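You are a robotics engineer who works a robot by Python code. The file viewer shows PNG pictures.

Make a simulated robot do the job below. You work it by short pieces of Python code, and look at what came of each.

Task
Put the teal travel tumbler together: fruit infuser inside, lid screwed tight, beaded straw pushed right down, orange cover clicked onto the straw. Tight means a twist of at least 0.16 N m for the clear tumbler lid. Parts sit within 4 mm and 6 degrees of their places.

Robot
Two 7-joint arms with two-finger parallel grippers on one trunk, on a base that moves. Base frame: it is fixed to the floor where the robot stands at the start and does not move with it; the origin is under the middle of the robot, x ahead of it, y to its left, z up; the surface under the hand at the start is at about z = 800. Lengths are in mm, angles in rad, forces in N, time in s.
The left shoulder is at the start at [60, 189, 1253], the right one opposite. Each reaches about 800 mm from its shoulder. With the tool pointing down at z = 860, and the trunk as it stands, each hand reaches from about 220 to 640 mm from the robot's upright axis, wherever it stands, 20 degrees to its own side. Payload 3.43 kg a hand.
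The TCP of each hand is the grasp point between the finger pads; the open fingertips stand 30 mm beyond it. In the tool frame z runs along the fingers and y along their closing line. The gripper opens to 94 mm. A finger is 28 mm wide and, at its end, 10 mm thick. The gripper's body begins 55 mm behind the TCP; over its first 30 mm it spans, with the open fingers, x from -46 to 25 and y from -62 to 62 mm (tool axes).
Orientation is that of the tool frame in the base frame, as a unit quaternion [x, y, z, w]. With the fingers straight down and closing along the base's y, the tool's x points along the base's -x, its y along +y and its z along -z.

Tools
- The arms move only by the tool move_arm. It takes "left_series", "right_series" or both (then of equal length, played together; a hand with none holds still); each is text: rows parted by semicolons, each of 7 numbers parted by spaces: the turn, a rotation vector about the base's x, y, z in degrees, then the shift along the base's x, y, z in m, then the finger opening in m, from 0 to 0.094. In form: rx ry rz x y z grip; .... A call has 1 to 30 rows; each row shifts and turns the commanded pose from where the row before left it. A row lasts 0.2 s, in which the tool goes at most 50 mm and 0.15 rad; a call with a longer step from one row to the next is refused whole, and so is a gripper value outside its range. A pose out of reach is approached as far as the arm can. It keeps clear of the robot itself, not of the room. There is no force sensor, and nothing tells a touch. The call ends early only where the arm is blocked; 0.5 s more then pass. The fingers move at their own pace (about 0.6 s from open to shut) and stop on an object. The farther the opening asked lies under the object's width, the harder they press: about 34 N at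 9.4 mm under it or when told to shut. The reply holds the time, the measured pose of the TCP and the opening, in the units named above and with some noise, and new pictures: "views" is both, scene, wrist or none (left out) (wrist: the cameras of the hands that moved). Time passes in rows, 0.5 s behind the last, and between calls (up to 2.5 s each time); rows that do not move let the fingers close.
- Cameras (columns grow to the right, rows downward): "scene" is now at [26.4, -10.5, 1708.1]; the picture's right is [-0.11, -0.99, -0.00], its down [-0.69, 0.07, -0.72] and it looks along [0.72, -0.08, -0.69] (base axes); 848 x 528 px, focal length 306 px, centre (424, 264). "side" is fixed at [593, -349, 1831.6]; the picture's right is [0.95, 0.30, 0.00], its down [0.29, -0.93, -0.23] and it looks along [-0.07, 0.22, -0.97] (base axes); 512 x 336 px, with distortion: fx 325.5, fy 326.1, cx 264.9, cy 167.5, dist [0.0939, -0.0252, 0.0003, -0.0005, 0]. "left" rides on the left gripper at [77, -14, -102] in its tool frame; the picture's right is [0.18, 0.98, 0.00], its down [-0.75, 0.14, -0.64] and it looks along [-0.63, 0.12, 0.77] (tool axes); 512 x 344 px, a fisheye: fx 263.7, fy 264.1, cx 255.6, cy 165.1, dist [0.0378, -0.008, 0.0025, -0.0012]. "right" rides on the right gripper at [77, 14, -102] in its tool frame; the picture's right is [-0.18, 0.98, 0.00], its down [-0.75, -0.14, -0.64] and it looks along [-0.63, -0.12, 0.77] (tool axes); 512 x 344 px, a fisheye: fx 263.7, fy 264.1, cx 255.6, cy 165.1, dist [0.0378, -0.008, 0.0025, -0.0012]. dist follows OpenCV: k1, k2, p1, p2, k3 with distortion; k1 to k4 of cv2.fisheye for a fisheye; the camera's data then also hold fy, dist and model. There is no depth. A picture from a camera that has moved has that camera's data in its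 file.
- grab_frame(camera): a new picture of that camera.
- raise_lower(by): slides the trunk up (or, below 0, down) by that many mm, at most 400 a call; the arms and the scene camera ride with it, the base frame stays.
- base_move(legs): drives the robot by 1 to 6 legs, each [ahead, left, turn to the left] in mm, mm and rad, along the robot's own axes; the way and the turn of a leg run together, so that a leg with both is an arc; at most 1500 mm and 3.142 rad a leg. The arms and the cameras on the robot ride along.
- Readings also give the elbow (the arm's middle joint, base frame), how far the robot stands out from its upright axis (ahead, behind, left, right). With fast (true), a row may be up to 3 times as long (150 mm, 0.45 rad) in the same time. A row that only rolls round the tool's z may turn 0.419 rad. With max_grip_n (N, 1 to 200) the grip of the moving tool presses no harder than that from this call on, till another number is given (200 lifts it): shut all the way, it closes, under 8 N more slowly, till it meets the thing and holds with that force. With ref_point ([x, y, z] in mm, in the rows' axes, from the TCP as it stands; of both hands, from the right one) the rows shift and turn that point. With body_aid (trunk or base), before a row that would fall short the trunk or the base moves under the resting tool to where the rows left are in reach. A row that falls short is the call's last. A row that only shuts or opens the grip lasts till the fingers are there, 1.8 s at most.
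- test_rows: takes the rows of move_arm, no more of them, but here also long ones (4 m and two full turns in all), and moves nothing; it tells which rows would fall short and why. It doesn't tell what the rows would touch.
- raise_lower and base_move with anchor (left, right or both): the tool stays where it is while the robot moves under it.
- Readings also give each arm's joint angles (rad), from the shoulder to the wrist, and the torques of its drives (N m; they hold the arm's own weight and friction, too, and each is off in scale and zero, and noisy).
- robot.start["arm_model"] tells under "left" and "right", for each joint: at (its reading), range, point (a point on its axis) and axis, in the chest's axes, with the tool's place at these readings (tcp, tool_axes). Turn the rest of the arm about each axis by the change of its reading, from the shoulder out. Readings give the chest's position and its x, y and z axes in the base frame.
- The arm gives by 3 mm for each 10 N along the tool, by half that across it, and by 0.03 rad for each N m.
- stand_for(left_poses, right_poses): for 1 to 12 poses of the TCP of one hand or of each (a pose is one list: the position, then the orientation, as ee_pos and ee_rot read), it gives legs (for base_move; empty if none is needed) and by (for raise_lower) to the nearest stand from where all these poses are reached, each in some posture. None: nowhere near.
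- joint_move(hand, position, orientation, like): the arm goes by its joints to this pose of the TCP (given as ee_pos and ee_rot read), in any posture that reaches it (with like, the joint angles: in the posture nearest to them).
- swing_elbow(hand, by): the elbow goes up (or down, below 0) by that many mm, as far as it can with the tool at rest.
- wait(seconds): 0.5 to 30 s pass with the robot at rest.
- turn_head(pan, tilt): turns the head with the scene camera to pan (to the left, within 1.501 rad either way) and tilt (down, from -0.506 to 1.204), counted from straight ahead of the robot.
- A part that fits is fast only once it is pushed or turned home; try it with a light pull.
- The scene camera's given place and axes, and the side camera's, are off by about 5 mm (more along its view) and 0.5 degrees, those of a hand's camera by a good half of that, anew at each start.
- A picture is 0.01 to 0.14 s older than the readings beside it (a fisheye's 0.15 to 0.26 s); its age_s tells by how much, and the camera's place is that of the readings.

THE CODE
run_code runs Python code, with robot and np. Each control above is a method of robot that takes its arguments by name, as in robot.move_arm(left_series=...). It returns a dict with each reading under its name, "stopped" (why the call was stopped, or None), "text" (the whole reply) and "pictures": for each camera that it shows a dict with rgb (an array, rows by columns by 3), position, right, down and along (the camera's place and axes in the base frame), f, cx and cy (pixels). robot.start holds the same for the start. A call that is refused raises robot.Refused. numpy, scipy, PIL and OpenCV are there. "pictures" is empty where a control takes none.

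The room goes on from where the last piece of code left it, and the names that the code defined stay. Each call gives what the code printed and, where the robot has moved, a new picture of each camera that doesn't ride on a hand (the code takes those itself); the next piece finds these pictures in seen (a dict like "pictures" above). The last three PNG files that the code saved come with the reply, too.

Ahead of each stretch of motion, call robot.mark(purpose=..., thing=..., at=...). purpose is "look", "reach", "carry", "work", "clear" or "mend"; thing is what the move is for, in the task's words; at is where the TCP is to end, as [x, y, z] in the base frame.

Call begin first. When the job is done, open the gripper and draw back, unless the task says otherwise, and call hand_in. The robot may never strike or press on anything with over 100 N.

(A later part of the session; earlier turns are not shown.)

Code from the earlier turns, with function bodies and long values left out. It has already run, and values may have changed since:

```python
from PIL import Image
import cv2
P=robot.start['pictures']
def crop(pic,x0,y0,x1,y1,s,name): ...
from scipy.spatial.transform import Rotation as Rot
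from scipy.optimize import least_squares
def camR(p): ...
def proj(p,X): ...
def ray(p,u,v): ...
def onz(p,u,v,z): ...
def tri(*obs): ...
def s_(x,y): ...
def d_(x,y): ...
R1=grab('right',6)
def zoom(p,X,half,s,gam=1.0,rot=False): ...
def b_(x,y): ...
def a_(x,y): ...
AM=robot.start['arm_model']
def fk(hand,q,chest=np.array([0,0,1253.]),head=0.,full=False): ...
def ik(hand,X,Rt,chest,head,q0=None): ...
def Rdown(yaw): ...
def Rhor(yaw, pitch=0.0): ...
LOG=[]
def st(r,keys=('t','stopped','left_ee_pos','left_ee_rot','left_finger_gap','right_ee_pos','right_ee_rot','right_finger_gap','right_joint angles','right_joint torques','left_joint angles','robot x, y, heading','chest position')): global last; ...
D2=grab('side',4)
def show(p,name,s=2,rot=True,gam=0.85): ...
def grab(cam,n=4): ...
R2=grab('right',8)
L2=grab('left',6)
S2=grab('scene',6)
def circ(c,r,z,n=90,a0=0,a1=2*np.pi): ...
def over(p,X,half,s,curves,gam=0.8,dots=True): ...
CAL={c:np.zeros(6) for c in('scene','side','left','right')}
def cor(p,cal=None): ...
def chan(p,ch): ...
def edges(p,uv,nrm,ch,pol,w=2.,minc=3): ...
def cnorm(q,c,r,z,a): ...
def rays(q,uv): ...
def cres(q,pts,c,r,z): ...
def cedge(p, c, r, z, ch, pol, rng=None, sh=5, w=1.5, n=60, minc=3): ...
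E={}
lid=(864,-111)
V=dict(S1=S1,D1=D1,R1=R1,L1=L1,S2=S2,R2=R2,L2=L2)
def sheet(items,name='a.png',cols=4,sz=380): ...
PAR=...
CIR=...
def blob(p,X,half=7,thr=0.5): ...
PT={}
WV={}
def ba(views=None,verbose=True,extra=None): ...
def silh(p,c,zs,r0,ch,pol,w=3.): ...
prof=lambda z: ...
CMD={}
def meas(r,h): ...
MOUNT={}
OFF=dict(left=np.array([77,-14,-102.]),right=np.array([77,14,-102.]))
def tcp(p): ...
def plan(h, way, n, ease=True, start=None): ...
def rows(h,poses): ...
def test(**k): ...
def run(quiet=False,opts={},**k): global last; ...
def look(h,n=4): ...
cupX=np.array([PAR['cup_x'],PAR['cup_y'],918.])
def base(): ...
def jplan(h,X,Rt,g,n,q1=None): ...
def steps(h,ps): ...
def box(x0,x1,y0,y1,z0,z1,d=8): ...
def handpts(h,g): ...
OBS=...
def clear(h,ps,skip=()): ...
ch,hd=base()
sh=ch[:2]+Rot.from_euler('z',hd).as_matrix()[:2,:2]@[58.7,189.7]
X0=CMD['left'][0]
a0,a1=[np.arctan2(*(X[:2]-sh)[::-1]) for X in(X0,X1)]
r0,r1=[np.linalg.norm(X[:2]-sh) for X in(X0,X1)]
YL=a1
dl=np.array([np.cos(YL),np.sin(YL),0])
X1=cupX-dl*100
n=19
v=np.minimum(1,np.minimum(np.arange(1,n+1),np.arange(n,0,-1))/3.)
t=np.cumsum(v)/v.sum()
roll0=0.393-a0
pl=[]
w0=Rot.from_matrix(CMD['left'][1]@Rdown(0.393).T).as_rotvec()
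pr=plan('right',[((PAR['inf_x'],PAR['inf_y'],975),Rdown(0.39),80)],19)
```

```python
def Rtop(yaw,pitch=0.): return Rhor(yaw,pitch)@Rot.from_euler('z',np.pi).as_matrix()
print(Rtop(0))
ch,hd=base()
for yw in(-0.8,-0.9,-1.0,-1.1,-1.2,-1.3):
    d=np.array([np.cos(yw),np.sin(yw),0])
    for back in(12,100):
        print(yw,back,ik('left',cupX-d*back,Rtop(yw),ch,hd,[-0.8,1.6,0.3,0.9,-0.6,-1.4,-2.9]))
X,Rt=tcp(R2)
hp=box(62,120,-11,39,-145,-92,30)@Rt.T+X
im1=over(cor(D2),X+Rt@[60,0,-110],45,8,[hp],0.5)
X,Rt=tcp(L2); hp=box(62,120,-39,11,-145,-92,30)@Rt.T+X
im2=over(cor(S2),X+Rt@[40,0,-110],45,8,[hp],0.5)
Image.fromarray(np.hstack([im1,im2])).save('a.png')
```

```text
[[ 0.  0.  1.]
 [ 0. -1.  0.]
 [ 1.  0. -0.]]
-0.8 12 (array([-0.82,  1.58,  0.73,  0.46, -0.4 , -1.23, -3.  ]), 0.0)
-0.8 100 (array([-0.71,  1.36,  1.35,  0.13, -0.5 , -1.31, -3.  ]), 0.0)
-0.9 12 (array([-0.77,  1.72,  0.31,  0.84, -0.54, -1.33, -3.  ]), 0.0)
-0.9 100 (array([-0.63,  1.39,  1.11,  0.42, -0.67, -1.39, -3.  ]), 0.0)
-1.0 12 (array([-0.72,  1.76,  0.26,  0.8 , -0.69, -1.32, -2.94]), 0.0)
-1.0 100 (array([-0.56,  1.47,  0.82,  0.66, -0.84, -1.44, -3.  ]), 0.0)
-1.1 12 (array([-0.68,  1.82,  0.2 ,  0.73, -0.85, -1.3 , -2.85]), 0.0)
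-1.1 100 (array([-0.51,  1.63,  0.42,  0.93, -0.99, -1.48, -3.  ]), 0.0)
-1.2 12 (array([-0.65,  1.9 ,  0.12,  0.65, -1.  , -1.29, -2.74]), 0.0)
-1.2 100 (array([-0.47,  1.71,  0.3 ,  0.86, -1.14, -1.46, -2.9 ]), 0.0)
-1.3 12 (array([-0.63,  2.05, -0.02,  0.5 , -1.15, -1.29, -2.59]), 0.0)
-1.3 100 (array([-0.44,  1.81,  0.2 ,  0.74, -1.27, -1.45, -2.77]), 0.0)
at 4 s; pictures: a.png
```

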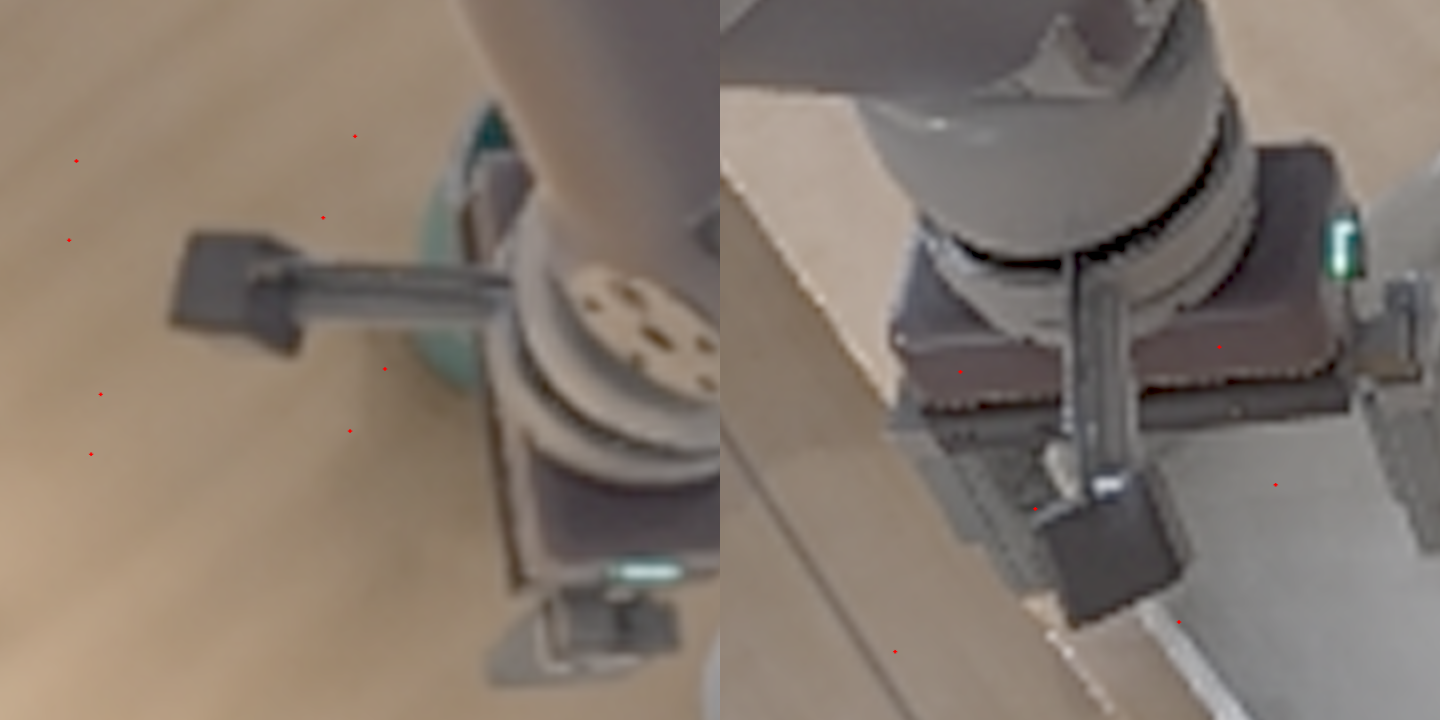

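```python
def handpts(h,g):
    s=1 if h=='right' else -1
    return np.vstack([box(-14,14,g/2,g/2+11,0,30,4),box(-14,14,-g/2-11,-g/2,0,30,4),box(-16,16,g/2,g/2+20,-55,0,5),box(-16,16,-g/2-20,-g/2,-55,0,5),box(-46,25,-62,62,-85,-55),box(-50,45,-62,62,-130,-85,12),box(-50,50,-50,50,-260,-130,20),box(62,106,14*s-20,14*s+20,-135,-92,10)])
YL=-1.17; PL=np.radians(3); dl=np.array([np.cos(YL),np.sin(YL),0]); cupX=np.array([PAR['cup_x'],PAR['cup_y'],927.])
def jplan(h,X,Rt,g,n,q1=None,pw=None):
    ch,hd=base(); q0=np.array(last[h+'_joint angles'])
    m=AM[h]; lo,hi=np.array(m['range']).T; qs=q0 if q1 is None else np.array(q1)
    def f(q):
        x,r=fk(h,q,ch,hd); return np.r_[x-X,200*Rot.from_matrix(r@Rt.T).as_rotvec(),0.3*(q-qs)]
    q1=least_squares(f,np.clip(qs,lo+1e-3,hi-1e-3),bounds=(lo,hi)).x; print('q1',q1)
    v=np.minimum(1,np.minimum(np.arange(1,n+1),np.arange(n,0,-1))/2.5); t=np.cumsum(v)/v.sum()
    x0,r0=fk(h,q0,ch,hd); x1,r1=fk(h,q1,ch,hd); e0=CMD[h][0]-x0; e1=X-x1
    w0=Rot.from_matrix(CMD[h][1]@r0.T).as_rotvec(); w1=Rot.from_matrix(Rt@r1.T).as_rotvec(); out=[]
    pw=np.ones(7) if pw is None else np.array(pw)
    for s in t:
        x,r=fk(h,q0+(q1-q0)*s**pw,ch,hd); out.append((x+e0*(1-s)+e1*s,Rot.from_rotvec(w0*(1-s)+w1*s).as_matrix()@r,CMD[h][2]+(g-CMD[h][2])*s))
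    return out
N=28
pl=jplan('left',cupX-dl*95,Rtop(YL,PL),94,N,q1=[-0.47,1.7,0.3,0.86,-1.1,-1.46,-2.9])
print(np.array([p[0] for p in pl]).round()[::3])
pr=plan('right',[((PAR['inf_x'],PAR['inf_y'],975),Rdown(0.39),80)],N)
steps('left',pl); clear('left',pl); test(left=pl,right=pr)
save=CMD['left']; 
pl2=plan('left',[(cupX-dl*11,Rtop(YL,PL),94)],2,start=pl[-1]); test(left=pl+pl2)
```

```text
q1 [-0.49  1.61  0.36  0.97 -1.09 -1.42 -2.95]
[[ 520.  414. 1172.]
 [ 587.  426. 1143.]
 [ 656.  420. 1112.]
 [ 716.  394. 1081.]
 [ 761.  351. 1050.]
 [ 785.  295. 1019.]
 [ 784.  232.  989.]
 [ 758.  171.  962.]
 [ 709.  118.  940.]
 [ 661.   89.  927.]]
max step 26.5 0.183
left clearance {'cup': (17.3, 25), 'straw': (329.8, 28), 'lid': (201.7, 28), 'inf': (393.9, 28), 'cover': (522.7, 28), 'table': (80.5, 28), 'wall': (269.1, 19)}
every row is in reach
every row is in reach
at 4 s; pictures: scene, side
```

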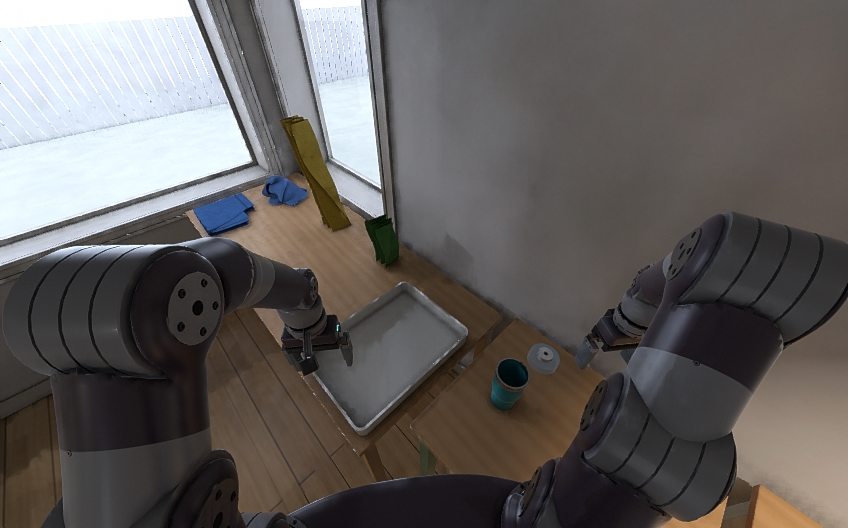

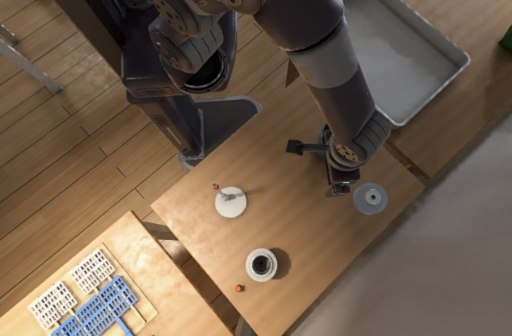

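```python
N=30
for pw in ([1,1,1,1,1,1,1],[0.85,1.3,1.3,1.5,1,1,1],[0.9,1.1,1.1,1.8,1,1.2,1],[1,1.2,1,2,.9,1.1,1]):
    pl=jplan('left',cupX-dl*105,Rtop(YL,PL),94,N,q1=[-0.47,1.7,0.3,0.86,-1.1,-1.46,-2.9],pw=pw)
    Xs=np.array([p[0] for p in pl]); print(pw,'len',np.linalg.norm(np.diff(Xs,axis=0),axis=1).sum().round(),Xs.round()[::4].tolist()); steps('left',pl); clear('left',pl)
```

```text
q1 [-0.47  1.59  0.37  0.98 -1.11 -1.43 -2.97]
[1, 1, 1, 1, 1, 1, 1] len 629.0 [[519.0, 414.0, 1172.0], [603.0, 427.0, 1135.0], [684.0, 413.0, 1097.0], [747.0, 369.0, 1058.0], [780.0, 303.0, 1019.0], [776.0, 227.0, 982.0], [735.0, 154.0, 951.0], [666.0, 102.0, 929.0]]
max step 24.5 0.170
left clearance {'cup': (26.3, 27), 'straw': (335.5, 30), 'lid': (211.1, 30), 'inf': (403.0, 30), 'cover': (531.3, 30), 'table': (80.5, 30), 'wall': (276.5, 20)}
q1 [-0.47  1.59  0.37  0.98 -1.11 -1.43 -2.97]
[0.85, 1.3, 1.3, 1.5, 1, 1, 1] len 594.0 [[517.0, 411.0, 1175.0], [582.0, 415.0, 1153.0], [657.0, 397.0, 1125.0], [721.0, 354.0, 1092.0], [761.0, 291.0, 1053.0], [767.0, 219.0, 1010.0], [733.0, 150.0, 967.0], [666.0, 102.0, 930.0]]
max step 24.3 0.170
left clearance {'cup': (24.6, 27), 'straw': (335.5, 30), 'lid': (211.1, 30), 'inf': (403.0, 30), 'cover': (531.3, 30), 'table': (80.5, 30), 'wall': (279.2, 25)}
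q1 [-0.47  1.59  0.37  0.98 -1.11 -1.43 -2.97]
[0.9, 1.1, 1.1, 1.8, 1, 1.2, 1] len 541.0 [[512.0, 411.0, 1172.0], [543.0, 411.0, 1123.0], [594.0, 398.0, 1070.0], [649.0, 362.0, 1019.0], [695.0, 303.0, 975.0], [717.0, 230.0, 944.0], [707.0, 157.0, 928.0], [663.0, 102.0, 927.0]]
max step 21.7 0.169
left clearance {'cup': (31.9, 27), 'straw': (335.5, 30), 'lid': (211.1, 30), 'inf': (403.0, 30), 'cover': (531.3, 30), 'table': (76.9, 23), 'wall': (297.9, 27)}
q1 [-0.47  1.59  0.37  0.98 -1.11 -1.43 -2.97]
[1, 1.2, 1, 2, 0.9, 1.1, 1] len 533.0 [[513.0, 413.0, 1173.0], [550.0, 419.0, 1133.0], [603.0, 403.0, 1085.0], [656.0, 362.0, 1037.0], [697.0, 300.0, 994.0], [716.0, 227.0, 960.0], [704.0, 156.0, 937.0], [663.0, 102.0, 927.0]]
max step 21.6 0.168
left clearance {'cup': (33.1, 27), 'straw': (335.5, 30), 'lid': (211.1, 30), 'inf': (403.0, 30), 'cover': (531.3, 30), 'table': (80.5, 30), 'wall': (298.8, 27)}
at 4 s; pictures: none, as the robot has not moved
```

```python
pr=plan('right',[((PAR['inf_x'],PAR['inf_y'],975),Rdown(0.39),80)],N)
t_=robot.test_rows(left_series=rows('left',pl),right_series=rows('right',pr))['text']; print(t_)
if 'every row is in reach' in t_:
    robot.mark(purpose='reach',thing='teal travel tumbler (left hand) and fruit infuser (right hand)',at=[float(v) for v in pr[-1][0].round()])
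    r=run(left=pl,right=pr,opts=dict(fast=True))
    R3=look('right'); L3=look('left'); show(R3,'a.png'); show(L3,'b.png')
```

```text
every row is in reach
t 10.7 stopped None chest z 1291.7
left cmd [657.1  98.  927. ] err [-3.7 -0.6  1. ] rot err [-0.16  0.11  0.29] gap 94.0 
  q [-0.468, 1.543, 0.466, 0.944, -1.105, -1.436, -2.971] tq [-0.63, -13.45, -7.39, -3.24, 0.22, -0.96, -0.06]
right cmd [ 601.6 -399.   975. ] err [-0.8 -1.3  2.9] rot err [ 0.09  0.13 -0.2 ] gap 80.6 
  q [1.353, 0.97, 0.223, 1.473, -0.003, 0.476, -1.342] tq [0.68, -14.55, -8.56, -2.96, -0.17, 0.04, -0.14]
right cam-tcp [ 601.7 -398.   977.6] minus cmd [0.1 1.  2.6] rot [ 0.24  0.14 -0.09]
left cam-tcp [655.9  97.3 927.3] minus cmd [-1.2 -0.7  0.3] rot [-0.16  0.24  0.34]
at 11 s; pictures: scene, side, a.png, b.png
```

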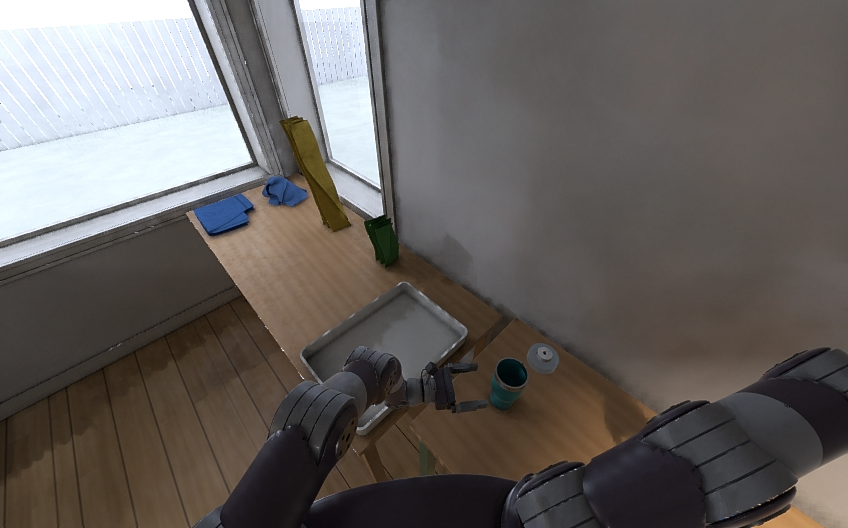

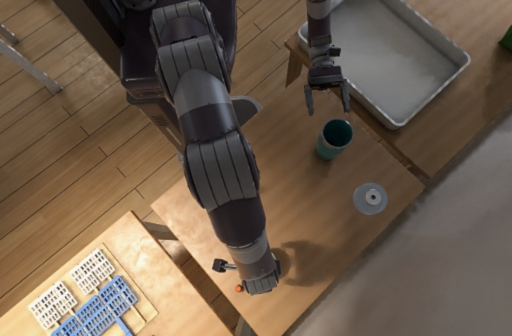

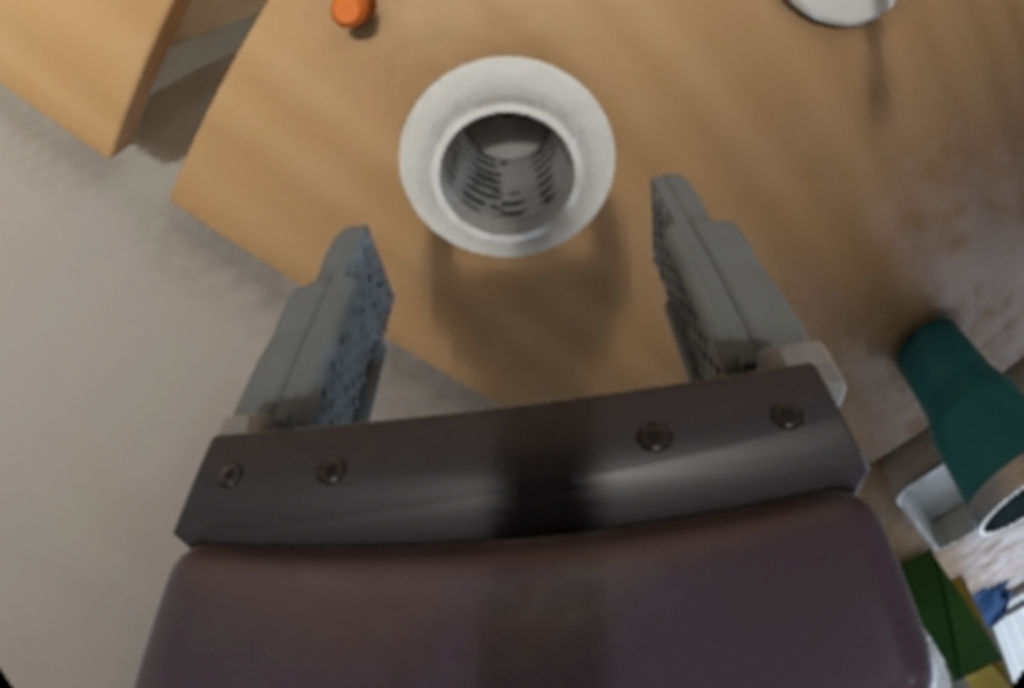

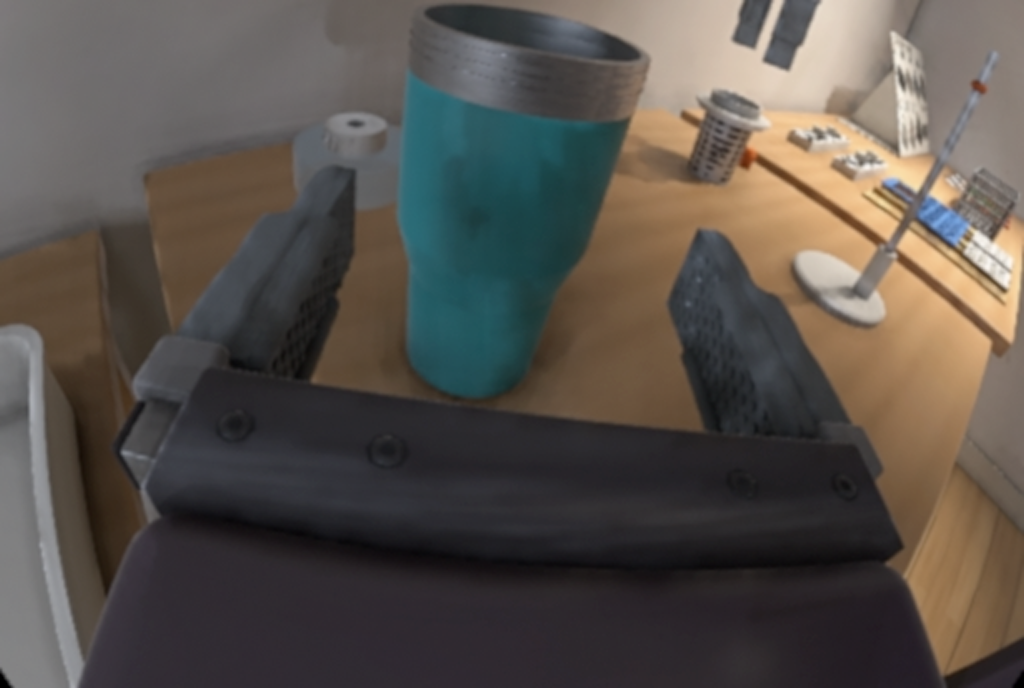

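```python
V.update(R3=R3,L3=L3); D3=grab('side'); S3=grab('scene')
def C(k): c,rk,zk=CIR[k]; return (PAR[c+'_x'],PAR[c+'_y']),PAR[rk],PAR[zk]
E['R3','flange']=cedge(R3,*C('flange'),'B',-1,rng=(-130,130))
E['R3','col_in']=cedge(R3,*C('col_in'),'L',1)
E['L3','cup_in']=cedge(L3,*C('cup_in'),'L',1,w=1.2)
E['L3','knob']=cedge(L3,*C('knob'),'L',-1,rng=(110,250),n=20,w=1)
E['L3','hole']=cedge(L3,*C('hole'),'L',1,n=16,w=1,sh=4)
E['L3','stand']=cedge(L3,*C('stand'),'B',-1,rng=(90,270),n=30)
PT['R3','cover']=blob(R3,(559.8,-483.4,808),12) if False else None; PT.pop(('R3','cover'))
PT['L3','bead']=blob(L3,(PAR['bead_x'],PAR['bead_y'],PAR['bead_z']),9)
PAR.update(band_r=43.5,band_z=950); CIR['band']=('cup','band_r','band_z')
E['L3','band']=cedge(L3,*C('band'),'GR',1,rng=(-70,70),n=30)
E['R1','band']=cedge(R1,*C('band'),'GR',1,rng=(-70,70),n=30,sh=2)
E['R2','band']=cedge(R2,*C('band'),'GR',1,rng=(-60,60),n=30,sh=2)
its=[over(cor(R3),(601.6,-399,885),62,6,[E['R3','flange'],E['R3','col_in'],circ(*C('flange'),30),circ(*C('col_in'),20)]),
 over(cor(L3),(698,1,950),70,6,[E['L3','cup_in'],E['L3','band'],circ(*C('cup_in'),30),circ(*C('band'),30)]),
 over(cor(L3),(864,-115,830),38,10,[E['L3','knob'],E['L3','hole'],circ(*C('knob'),20),circ(lid,50,801,30)]),
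 over(cor(L3),(601.6,-399,850),32,12,[circ(*C('flange'),20),circ(*C('col_in'),20)]),
 over(cor(L3),(450,-250,830),35,12,[E['L3','stand'],circ(*C('stand'),20)]),
 over(cor(L3),(437,-247,1000),25,14,[[PT['L3','bead']],[[PAR['bead_x'],PAR['bead_y'],PAR['bead_z']]]])]
sheet(its,cols=3,sz=560)
```

```text
at 11 s; pictures: a.png
```

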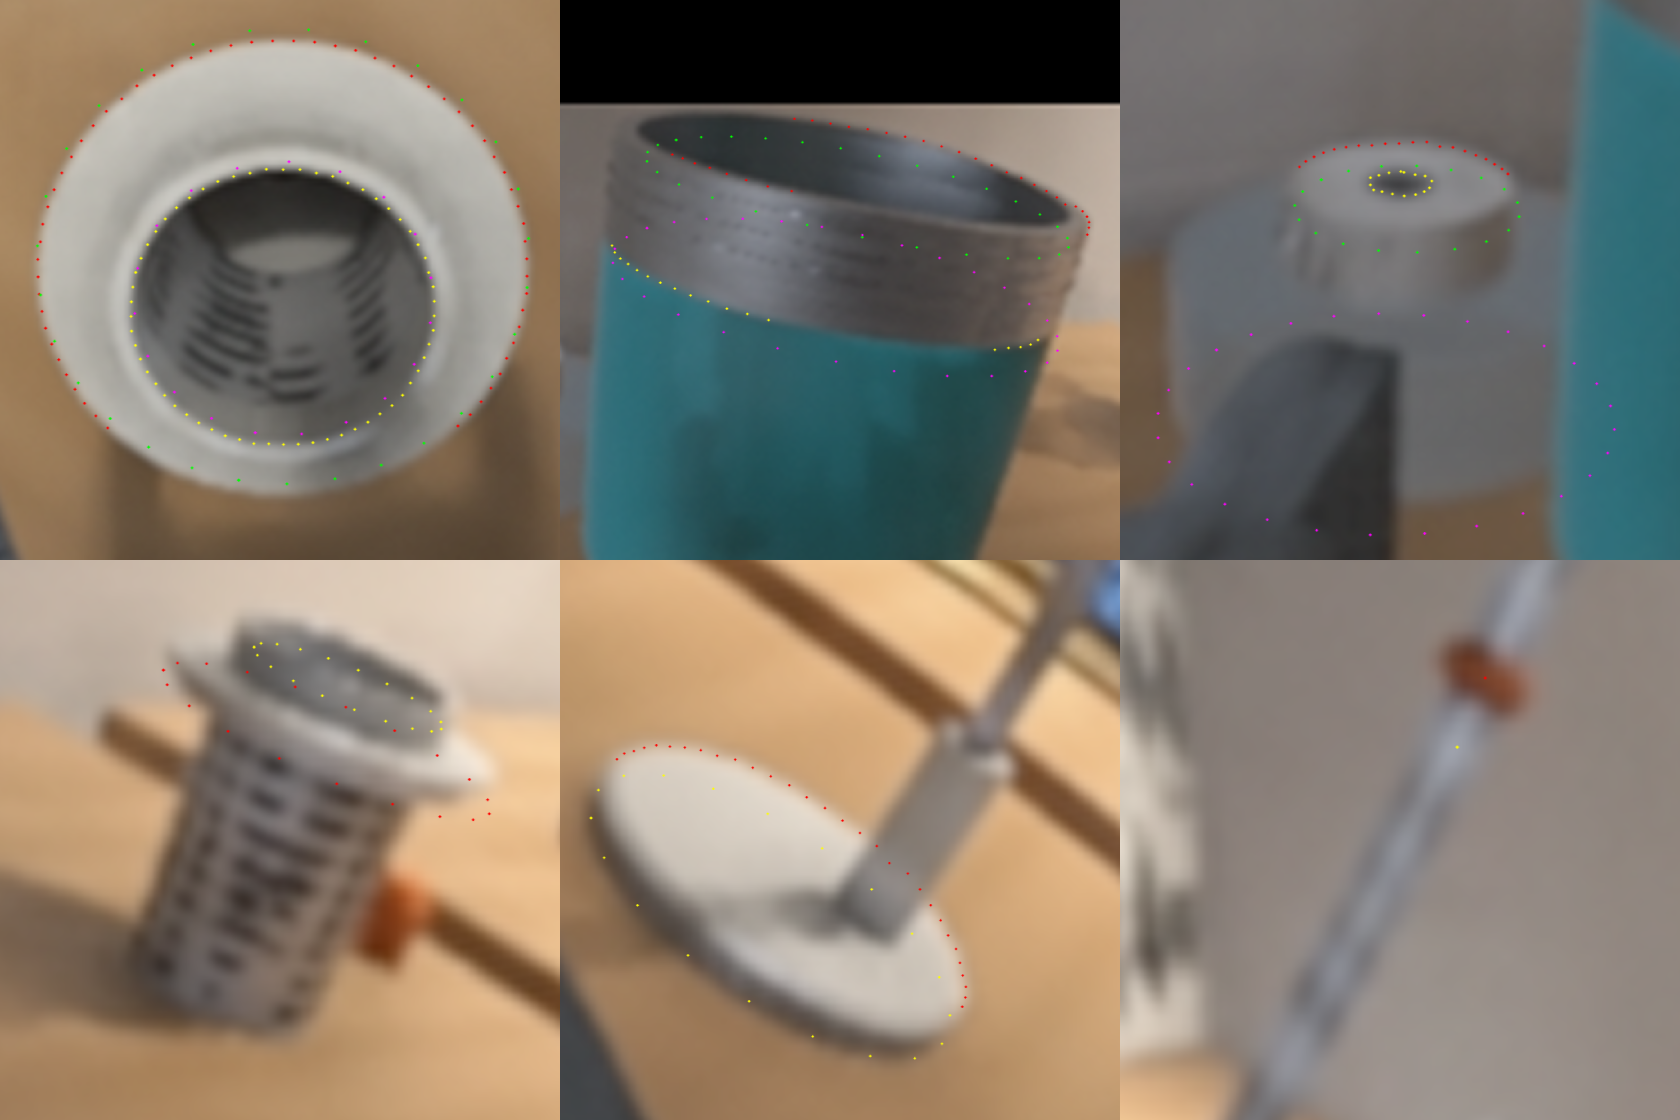

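```python
R3b=look('right'); L3b=look('left')
for a,b in((R3,R3b),(L3,L3b)):
    print(a['age_s'],b['age_s'],a['position'],b['position'],cv2.phaseCorrelate(a['rgbf'][:150].mean(2),b['rgbf'][:150].mean(2)))
print(robot.grab_frame(camera='left')['taken'])
```

```text
right cam-tcp [ 601.7 -398.   977.6] minus cmd [0.1 1.  2.6] rot [ 0.24  0.14 -0.09]
left cam-tcp [655.9  97.3 927.3] minus cmd [-1.2 -0.7  0.3] rot [-0.16  0.24  0.34]
0.236 0.236 [ 525.4 -414.6 1079.7] [ 525.4 -414.6 1079.7] ((-0.005505972600360565, 0.0019902856012663506), 0.9449061155319214)
0.182 0.182 [ 630.4  192.9 1009.4] [ 630.4  192.9 1009.4] ((0.0031729109763318775, 0.0027367931850221794), 0.9793869570891063)
at 11 s; pictures: none, as the robot has not moved
```

```python
def rest(s=0.5):
    global last
    last=robot.wait(seconds=s); LOG.append({a:b for a,b in last.items() if a!='pictures'}); return last
r=rest(0.7)
for h in('left','right'): print(h,meas(r,h)[0]-CMD[h][0],np.degrees(Rot.from_matrix(meas(r,h)[1]@CMD[h][1].T).as_rotvec()))
R3b=look('right'); L3b=look('left')
for a,b in((R3,R3b),(L3,L3b)):
    print(a['age_s'],b['age_s'],a['position'],b['position'],cv2.phaseCorrelate(a['rgbf'][:80].mean(2),b['rgbf'][:80].mean(2)))
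print(blob(L3b,(PAR['bead_x'],PAR['bead_y'],PAR['bead_z']),12),PT['L3','bead'])
```

```text
left [-3.61 -0.97  0.7 ] [-0.11  0.18  0.25]
right [-0.73 -1.24  2.8 ] [ 0.09  0.13 -0.2 ]
right cam-tcp [ 601.8 -397.9  977.5] minus cmd [0.1 1.1 2.5] rot [ 0.27  0.17 -0.08]
left cam-tcp [656.1  96.8 927. ] minus cmd [-1.1 -1.2  0. ] rot [-0.15  0.24  0.31]
0.236 0.238 [ 525.4 -414.6 1079.7] [ 525.5 -414.6 1079.6] ((-0.429242566528103, 0.27147913393415735), 0.999514103680849)
0.182 0.184 [ 630.4  192.9 1009.4] [ 630.6  192.4 1009.1] ((0.030884962364808644, 0.1544428353036622), 0.941528990957886)
[488.85  43.19] [489.11  43.04]
at 11 s; pictures: scene, side
```

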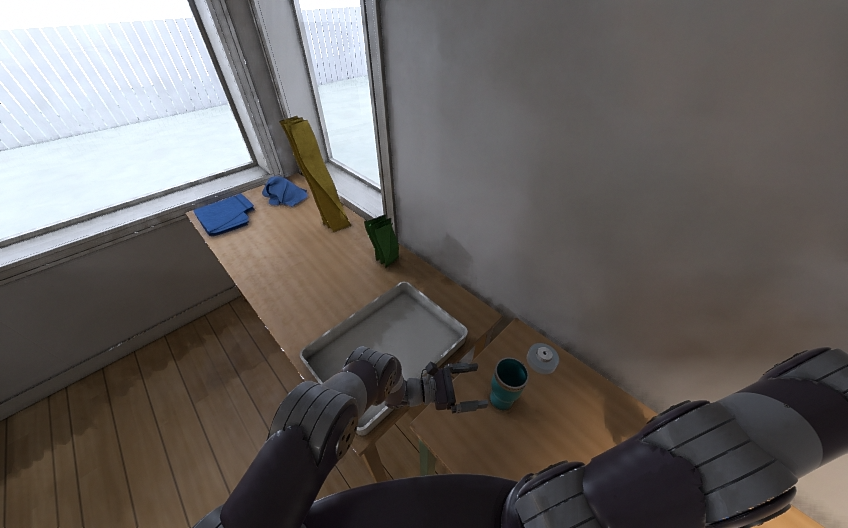

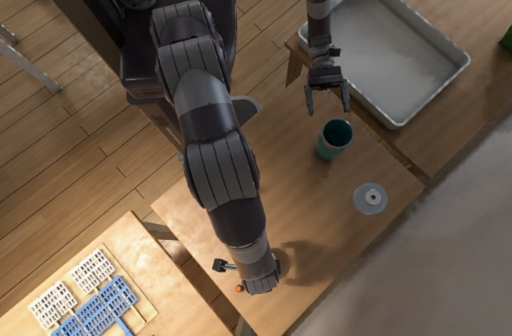

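```python
R3,L3=R3b,L3b; V.update(R3=R3,L3=L3)
CAL['left'][:]=0; CAL['left'][:3]=camR(L3)@[0,0,-5]
E['R3','flange']=cedge(R3,*C('flange'),'B',-1,rng=(-130,130))
E['R3','col_in']=cedge(R3,*C('col_in'),'L',1)
E['L3','cup_in']=cedge(L3,*C('cup_in'),'L',1,rng=(-100,100),w=1.2,n=30,sh=3)
E['L3','knob']=cedge(L3,*C('knob'),'L',-1,rng=(110,250),n=20,w=1,sh=3)
E['L3','hole']=cedge(L3,*C('hole'),'L',1,n=16,w=1,sh=3)
E['L3','stand']=cedge(L3,*C('stand'),'B',-1,rng=(90,270),n=30,sh=3)
E['L3','band']=cedge(L3,*C('band'),'GR',1,rng=(-70,70),n=30,sh=3)
PT['L3','bead']=blob(L3,(PAR['bead_x'],PAR['bead_y'],PAR['bead_z']),9)
SIL={}  # (view,name)-> silhouette points of a vertical cylinder ; SILD name->(centre key, r key)
SILD={}
def addsil(v,name,zs,ch,pol,w=3.):
    c,rk=SILD[name]; o=silh(V[v],(PAR[c+'_x'],PAR[c+'_y']),np.array(zs,float),PAR[rk],ch,pol,w)
    SIL[v,name]=np.vstack([a[2][~np.isnan(a[0])] for a in o])
PAR['cupw_r']=42.5; SILD['cupw']=('cup','cupw_r'); addsil('L3','cupw',np.arange(900,935,4),'GR',-1); addsil('R1','cupw',np.arange(895,925,4),'GR',-1)
VN={}
def cor(p,cal=None,dv=None):
    e=(CAL if cal is None else cal)[p['cam']]; Rm=camR(p); q=dict(p)
    d=p.get('dv',np.zeros(6)) if dv is None else dv
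    q['position']=np.array(p['position'])+e[:3]@Rm+d[:3]
    Rn=Rot.from_rotvec(e[3:]+d[3:]).as_matrix().T@Rm
    q['right'],q['down'],q['along']=Rn; return q
FP={}  # finger points: (view,side)->(uv,gap)
def ba(verbose=True,extra=None,vs=(0.6,0.0012)):
    ks=list(PAR); cams=list(CAL); n=len(ks); vv=[v for v in V if V[v]['cam']!='side']
    pri=np.concatenate([np.r_[[4,4,7] if c in('scene','side') else [2.5,2.5,3],[.007]*3 if c in('scene','side') else [.0045]*3] for c in cams]+[np.r_[[vs[0]]*3,[vs[1]]*3] for v in vv])
    x0=np.r_[[PAR[k] for k in ks],np.concatenate([CAL[c] for c in cams]+[V[v].get('dv',np.zeros(6)) for v in vv])/pri]
    def un(x):
        y=(x[n:]*pri).reshape(-1,6); return dict(zip(ks,x[:n])),dict(zip(cams,y[:4])),dict(zip(vv,y[4:]))
    def f(x,rep=False):
        pr,cal,dv=un(x); Q={v:cor(V[v],cal,dv.get(v)) for v in V}; out=[]
        def put(key,d):
            if rep: print(*key,len(d),'%.2f/%.2f'%(np.median(d),np.median(np.abs(d))*1.48),end=' | ')
            d=np.sign(d)*np.sqrt(np.log1p((d/.4)**2))*.4
            out.append(d/0.25*np.sqrt(min(1,8/len(d)))*WV.get(key,1))
        for (v,k),e in E.items():
            if len(e)==0: continue
            c,rk,zk=CIR[k]; put((v,k),cres(Q[v],e,(pr[c+'_x'],pr[c+'_y']),pr[rk],pr[zk]))
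        for (v,k),e in SIL.items():
            c,rk=SILD[k]; q=Q[v]; dd=rays(q,e); d=np.array([pr[c+'_x'],pr[c+'_y']])-q['position'][:2]; hn=np.linalg.norm(dd[:,:2],axis=1); h=dd[:,:2]/hn[:,None]
            put((v,k),(np.abs(h[:,0]*d[1]-h[:,1]*d[0])-pr[rk])*q['f']/((h@d)/hn))
        for (v,k),uv in PT.items():
            d=proj(Q[v],[pr[k+'_x'],pr[k+'_y'],pr[k+'_z']])[0]-uv
            if rep: print(v,k,d.round(2),end=' | ')
            out.append(d/0.5*WV.get((v,k),1))
        out.append(x[n:]); out.append((x[:n]-x0[:n])/50)
        if extra: out.append(extra(pr,cal,rep))
        return np.concatenate(out)
    s=least_squares(f,x0,max_nfev=25); pr,cal,dv=un(s.x); PAR.update(pr); CAL.update(cal)
    for v in vv: V[v]['dv']=dv[v]
    sd=np.sqrt(np.diag(np.linalg.inv(s.jac.T@s.jac)))
    if verbose: f(s.x,True); print()
    print('; '.join('%s %.1f(%.1f)'%(k,pr[k],d) for k,d in zip(ks,sd)))
    for i,c in enumerate(cams): print(c,cal[c][:3].round(1),np.degrees(cal[c][3:]).round(2),'sd',(sd[n:]*pri)[6*i:6*i+3].round(1))
    print({v:dv[v][:3].round(1).tolist() for v in vv})
ba()
its=[over(cor(L3),(698,1,930),80,6,[E['L3','cup_in'],E['L3','band'],circ(*C('cup_in'),30),circ(*C('band'),30),SIL['L3','cupw']]),
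 over(cor(L3),(864,-115,830),38,10,[E['L3','knob'],E['L3','hole'],circ(*C('knob'),20),circ(C('knob')[0],50,803,30)]),
 over(cor(L3),(601.6,-399,850),32,12,[circ(*C('flange'),20),circ(*C('col_in'),20),circ(C('col_in')[0],26,803,20)])]
sheet(its,cols=3,sz=560)
```

```text
S1 cup_in 60 -0.05/0.16 | D1 cup_in 60 0.00/0.12 | S2 cup_in 60 0.08/0.15 | R2 cup_in 39 0.00/0.11 | S1 knob 40 -0.10/0.17 | D1 knob 40 -0.05/0.19 | S2 knob 40 -0.04/0.14 | R2 knob 40 0.11/0.21 | S1 hole 20 -0.09/0.16 | D1 hole 20 0.18/0.26 | S2 hole 20 -0.06/0.14 | R2 hole 20 -0.15/0.22 | S1 flange 60 0.08/0.16 | D1 flange 60 0.04/0.12 | R1 flange 60 0.31/0.46 | S1 col_in 60 -0.09/0.19 | D1 col_in 60 -0.11/0.19 | R1 col_in 60 -0.22/0.33 | S1 stand 59 -0.02/0.22 | D1 stand 59 -0.17/0.29 | R1 stand 47 0.10/0.23 | L1 stand 55 0.15/0.32 | R3 flange 60 -0.10/0.28 | R3 col_in 60 0.14/0.28 | L3 cup_in 29 0.00/0.22 | L3 knob 20 -0.01/0.13 | L3 hole 16 0.14/0.21 | L3 stand 30 -0.08/0.32 | L3 band 28 -0.09/0.26 | R1 band 28 0.05/0.17 | R2 band 28 0.06/0.13 | L3 cupw 18 0.07/0.29 | R1 cupw 16 -0.16/0.24 | S1 cover [ 0.22 -0.35] | S1 bead [ 0.31 -0.76] | D1 cover [0.06 0.01] | D1 bead [-0.38 -0.51] | R1 cover [ 0.1  -0.24] | R1 bead [-0.01  0.05] | L3 bead [-0.14  0.4 ] | 
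cup_x 699.0(1.3); cup_y 2.9(1.1); lid_x 864.9(1.8); lid_y -113.6(1.3); inf_x 603.0(1.3); inf_y -397.7(1.6); stand_x 456.0(1.2); stand_y -252.1(1.4); cup_in_r 39.7(0.1); cup_in_z 971.2(1.3); knob_r 23.4(0.2); knob_z 849.9(1.4); hole_r 6.1(0.1); flange_r 43.7(0.2); flange_z 883.3(1.5); col_in_r 25.3(0.1); col_in_z 896.9(1.5); stand_r 49.7(0.2); stand_z 810.2(1.5); cover_x 561.3(1.9); cover_y -482.1(2.0); cover_z 810.7(2.8); bead_x 437.4(1.3); bead_y -247.0(1.4); bead_z 1018.9(1.5); band_r 43.9(0.3); band_z 951.4(1.4); cupw_r 42.7(0.2)
scene [ 0.6 -5.6  7.1] [0.05 0.22 0.2 ] sd [2.2 2.2 2.2]
side [ 3.  -1.9  2.7] [-0.07  0.2   0.09] sd [2.6 2.9 2.3]
left [-1.2  2.   2. ] [-0.08 -0.22  0.25] sd [1.3 1.  1.5]
right [ 0.9  1.1 -2.7] [-0.32  0.33 -0.  ] sd [1.6 1.2 1.5]
{'S1': [0.0, -0.0, 0.1], 'R1': [0.1, -0.2, 0.5], 'L1': [0.0, -0.1, -0.1], 'S2': [0.1, 0.1, -0.0], 'R2': [0.4, 0.1, -0.3], 'L2': [0.0, 0.0, 0.0], 'R3': [-0.6, 0.1, -0.1], 'L3': [-0.1, 0.0, -0.1]}
at 11 s; pictures: a.png
```

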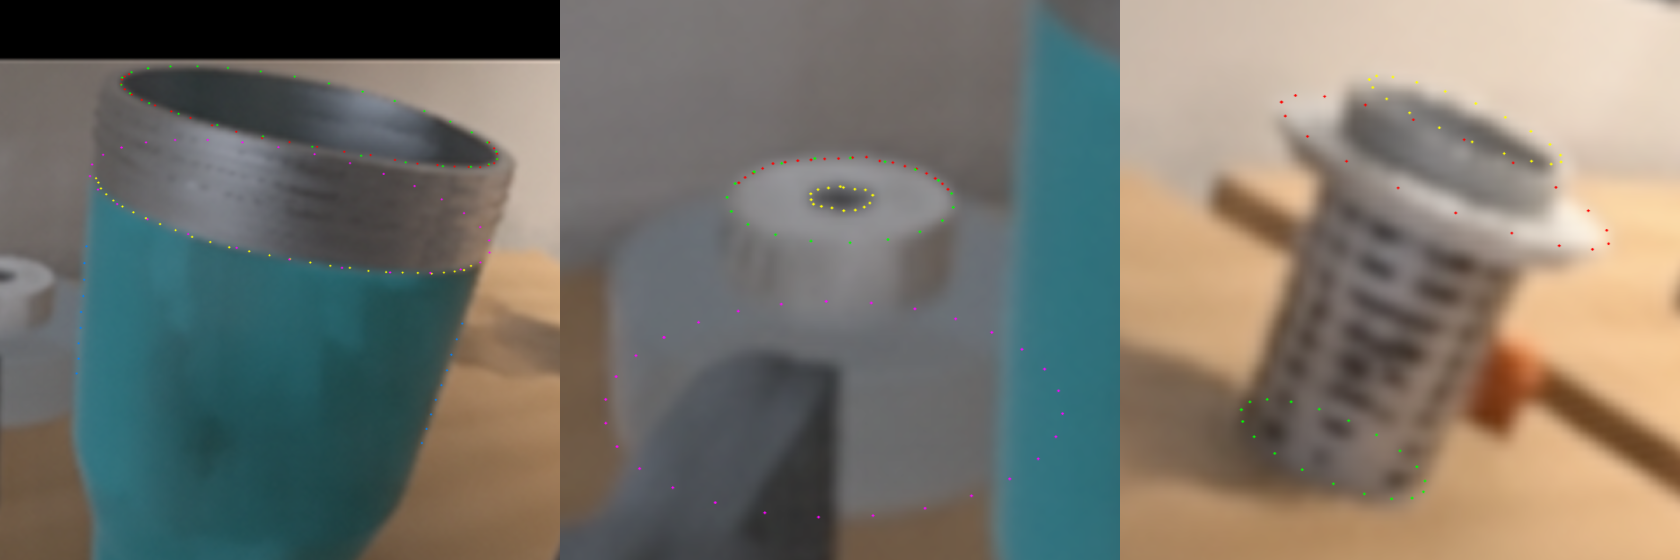

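```python
def grid(p,uv,half,s,gam=0.6,curves=(),step=5):
    im=over(p,np.array(uv,float),half,s,curves,gam); x0=int(round(uv[0]))-half; y0=int(round(uv[1]))-half
    for k in range(0,2*half):
        if (x0+k)%step==0: x=int((k+.5)*s); cv2.line(im,(x,0),(x,8),(255,255,0),1); cv2.putText(im,str(x0+k),(x-12,20),0,0.38,(255,255,0),1)
        if (y0+k)%step==0: y=int((k+.5)*s); cv2.line(im,(0,y),(8,y),(255,255,0),1); cv2.putText(im,str(y0+k),(10,y+4),0,0.38,(255,255,0),1)
    return im
def toolcam(h,cal=None):
    p=dict(P[h]); p['cam']=h; p['position']=OFF[h]; p['right'],p['down'],p['along']=MOUNT[h]; return cor(p,cal)
def tips(h,g): return [np.array([[x,s*g/2,z] for x in(-14,-7,0,7,14) for z in(30,)]+[[x,s*g/2,z] for x in(-14,14) for z in(20,10,0)]) for s in(1,-1)]
its=[]
for p,h,g in((R1,'right',94),(R3,'right',80.5),(L3,'left',94)):
    q=toolcam(h); q['rgb']=p['rgb']
    for s in(-1,1):
        its.append(grid(q,proj(q,[0,s*g/2,22])[0],28,9,curves=tips(h,g)))
sheet(its,cols=2,sz=504)
```

```text
at 11 s; pictures: a.png
```

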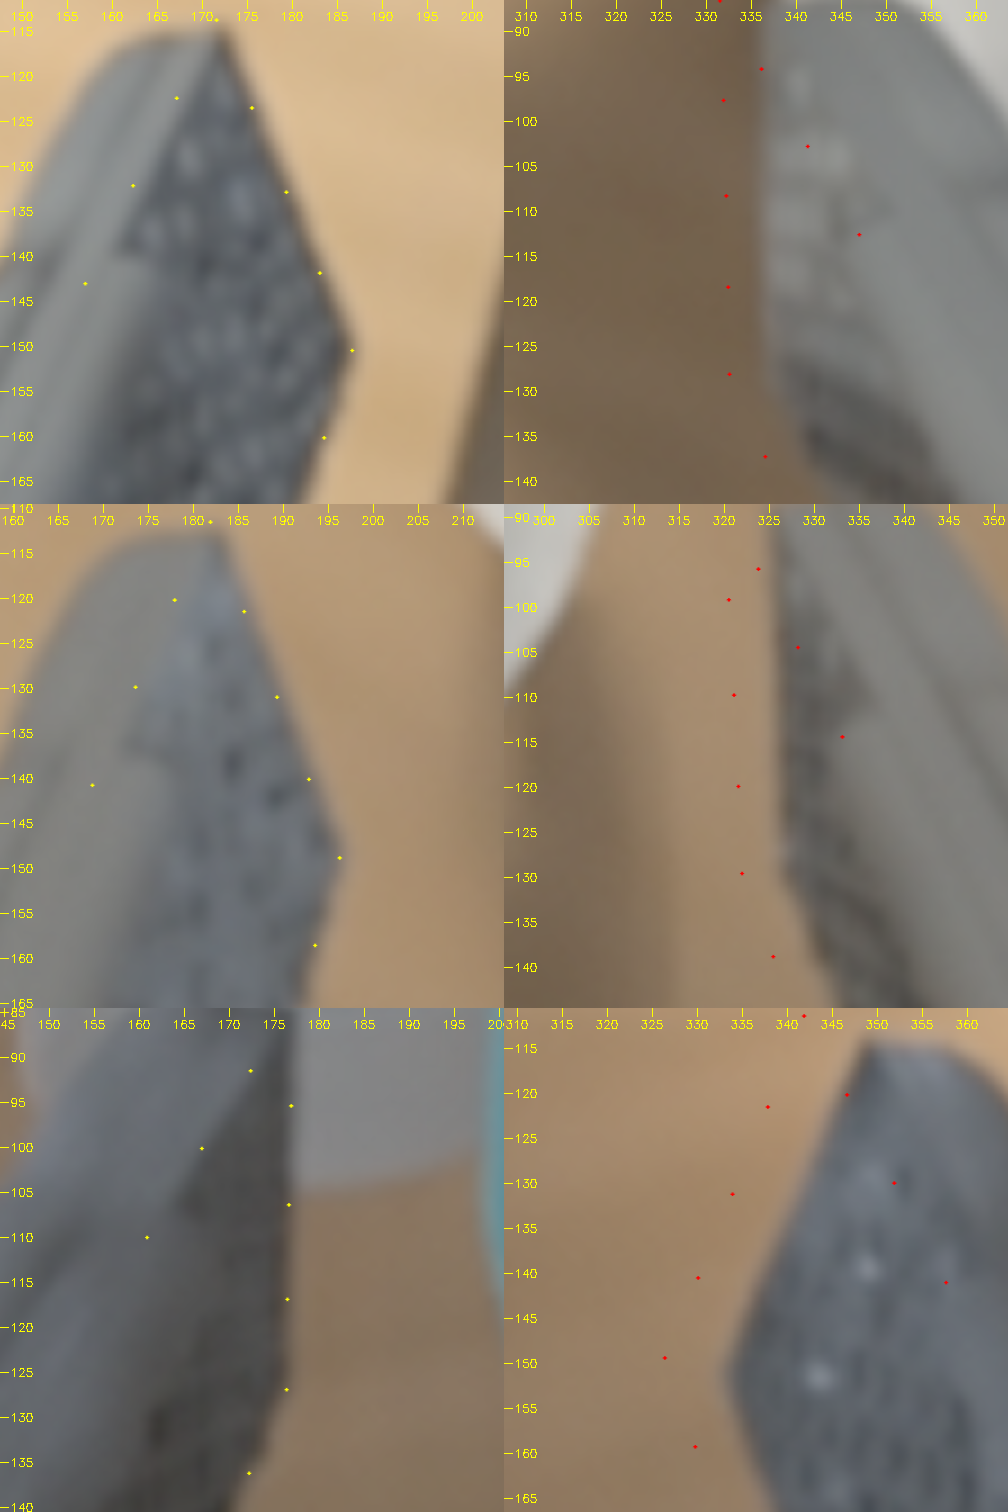

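```python
its=[]
for p,pts in((R1,[(173,115.3),(187.3,150.3),(336.3,86.3),(336.3,128.5)]),(R3,[(183.3,112.8),(196.7,148.8),(325.2,88),(326.5,129.5)]),(L3,[(177.3,84),(177,127),(348.3,114.5),(333.2,151)]),
             (R3,[(115,237),(165.5,234.5),(326.5,218),(393,207)]),(L3,[(117.5,212),(193.5,225),(370.5,241.5),(422,243)])):
    for uv in pts: its.append(grid(p,uv,14,12,0.55,[[uv]]))
sheet(its,cols=4,sz=336)
```

```text
at 11 s; pictures: a.png
```

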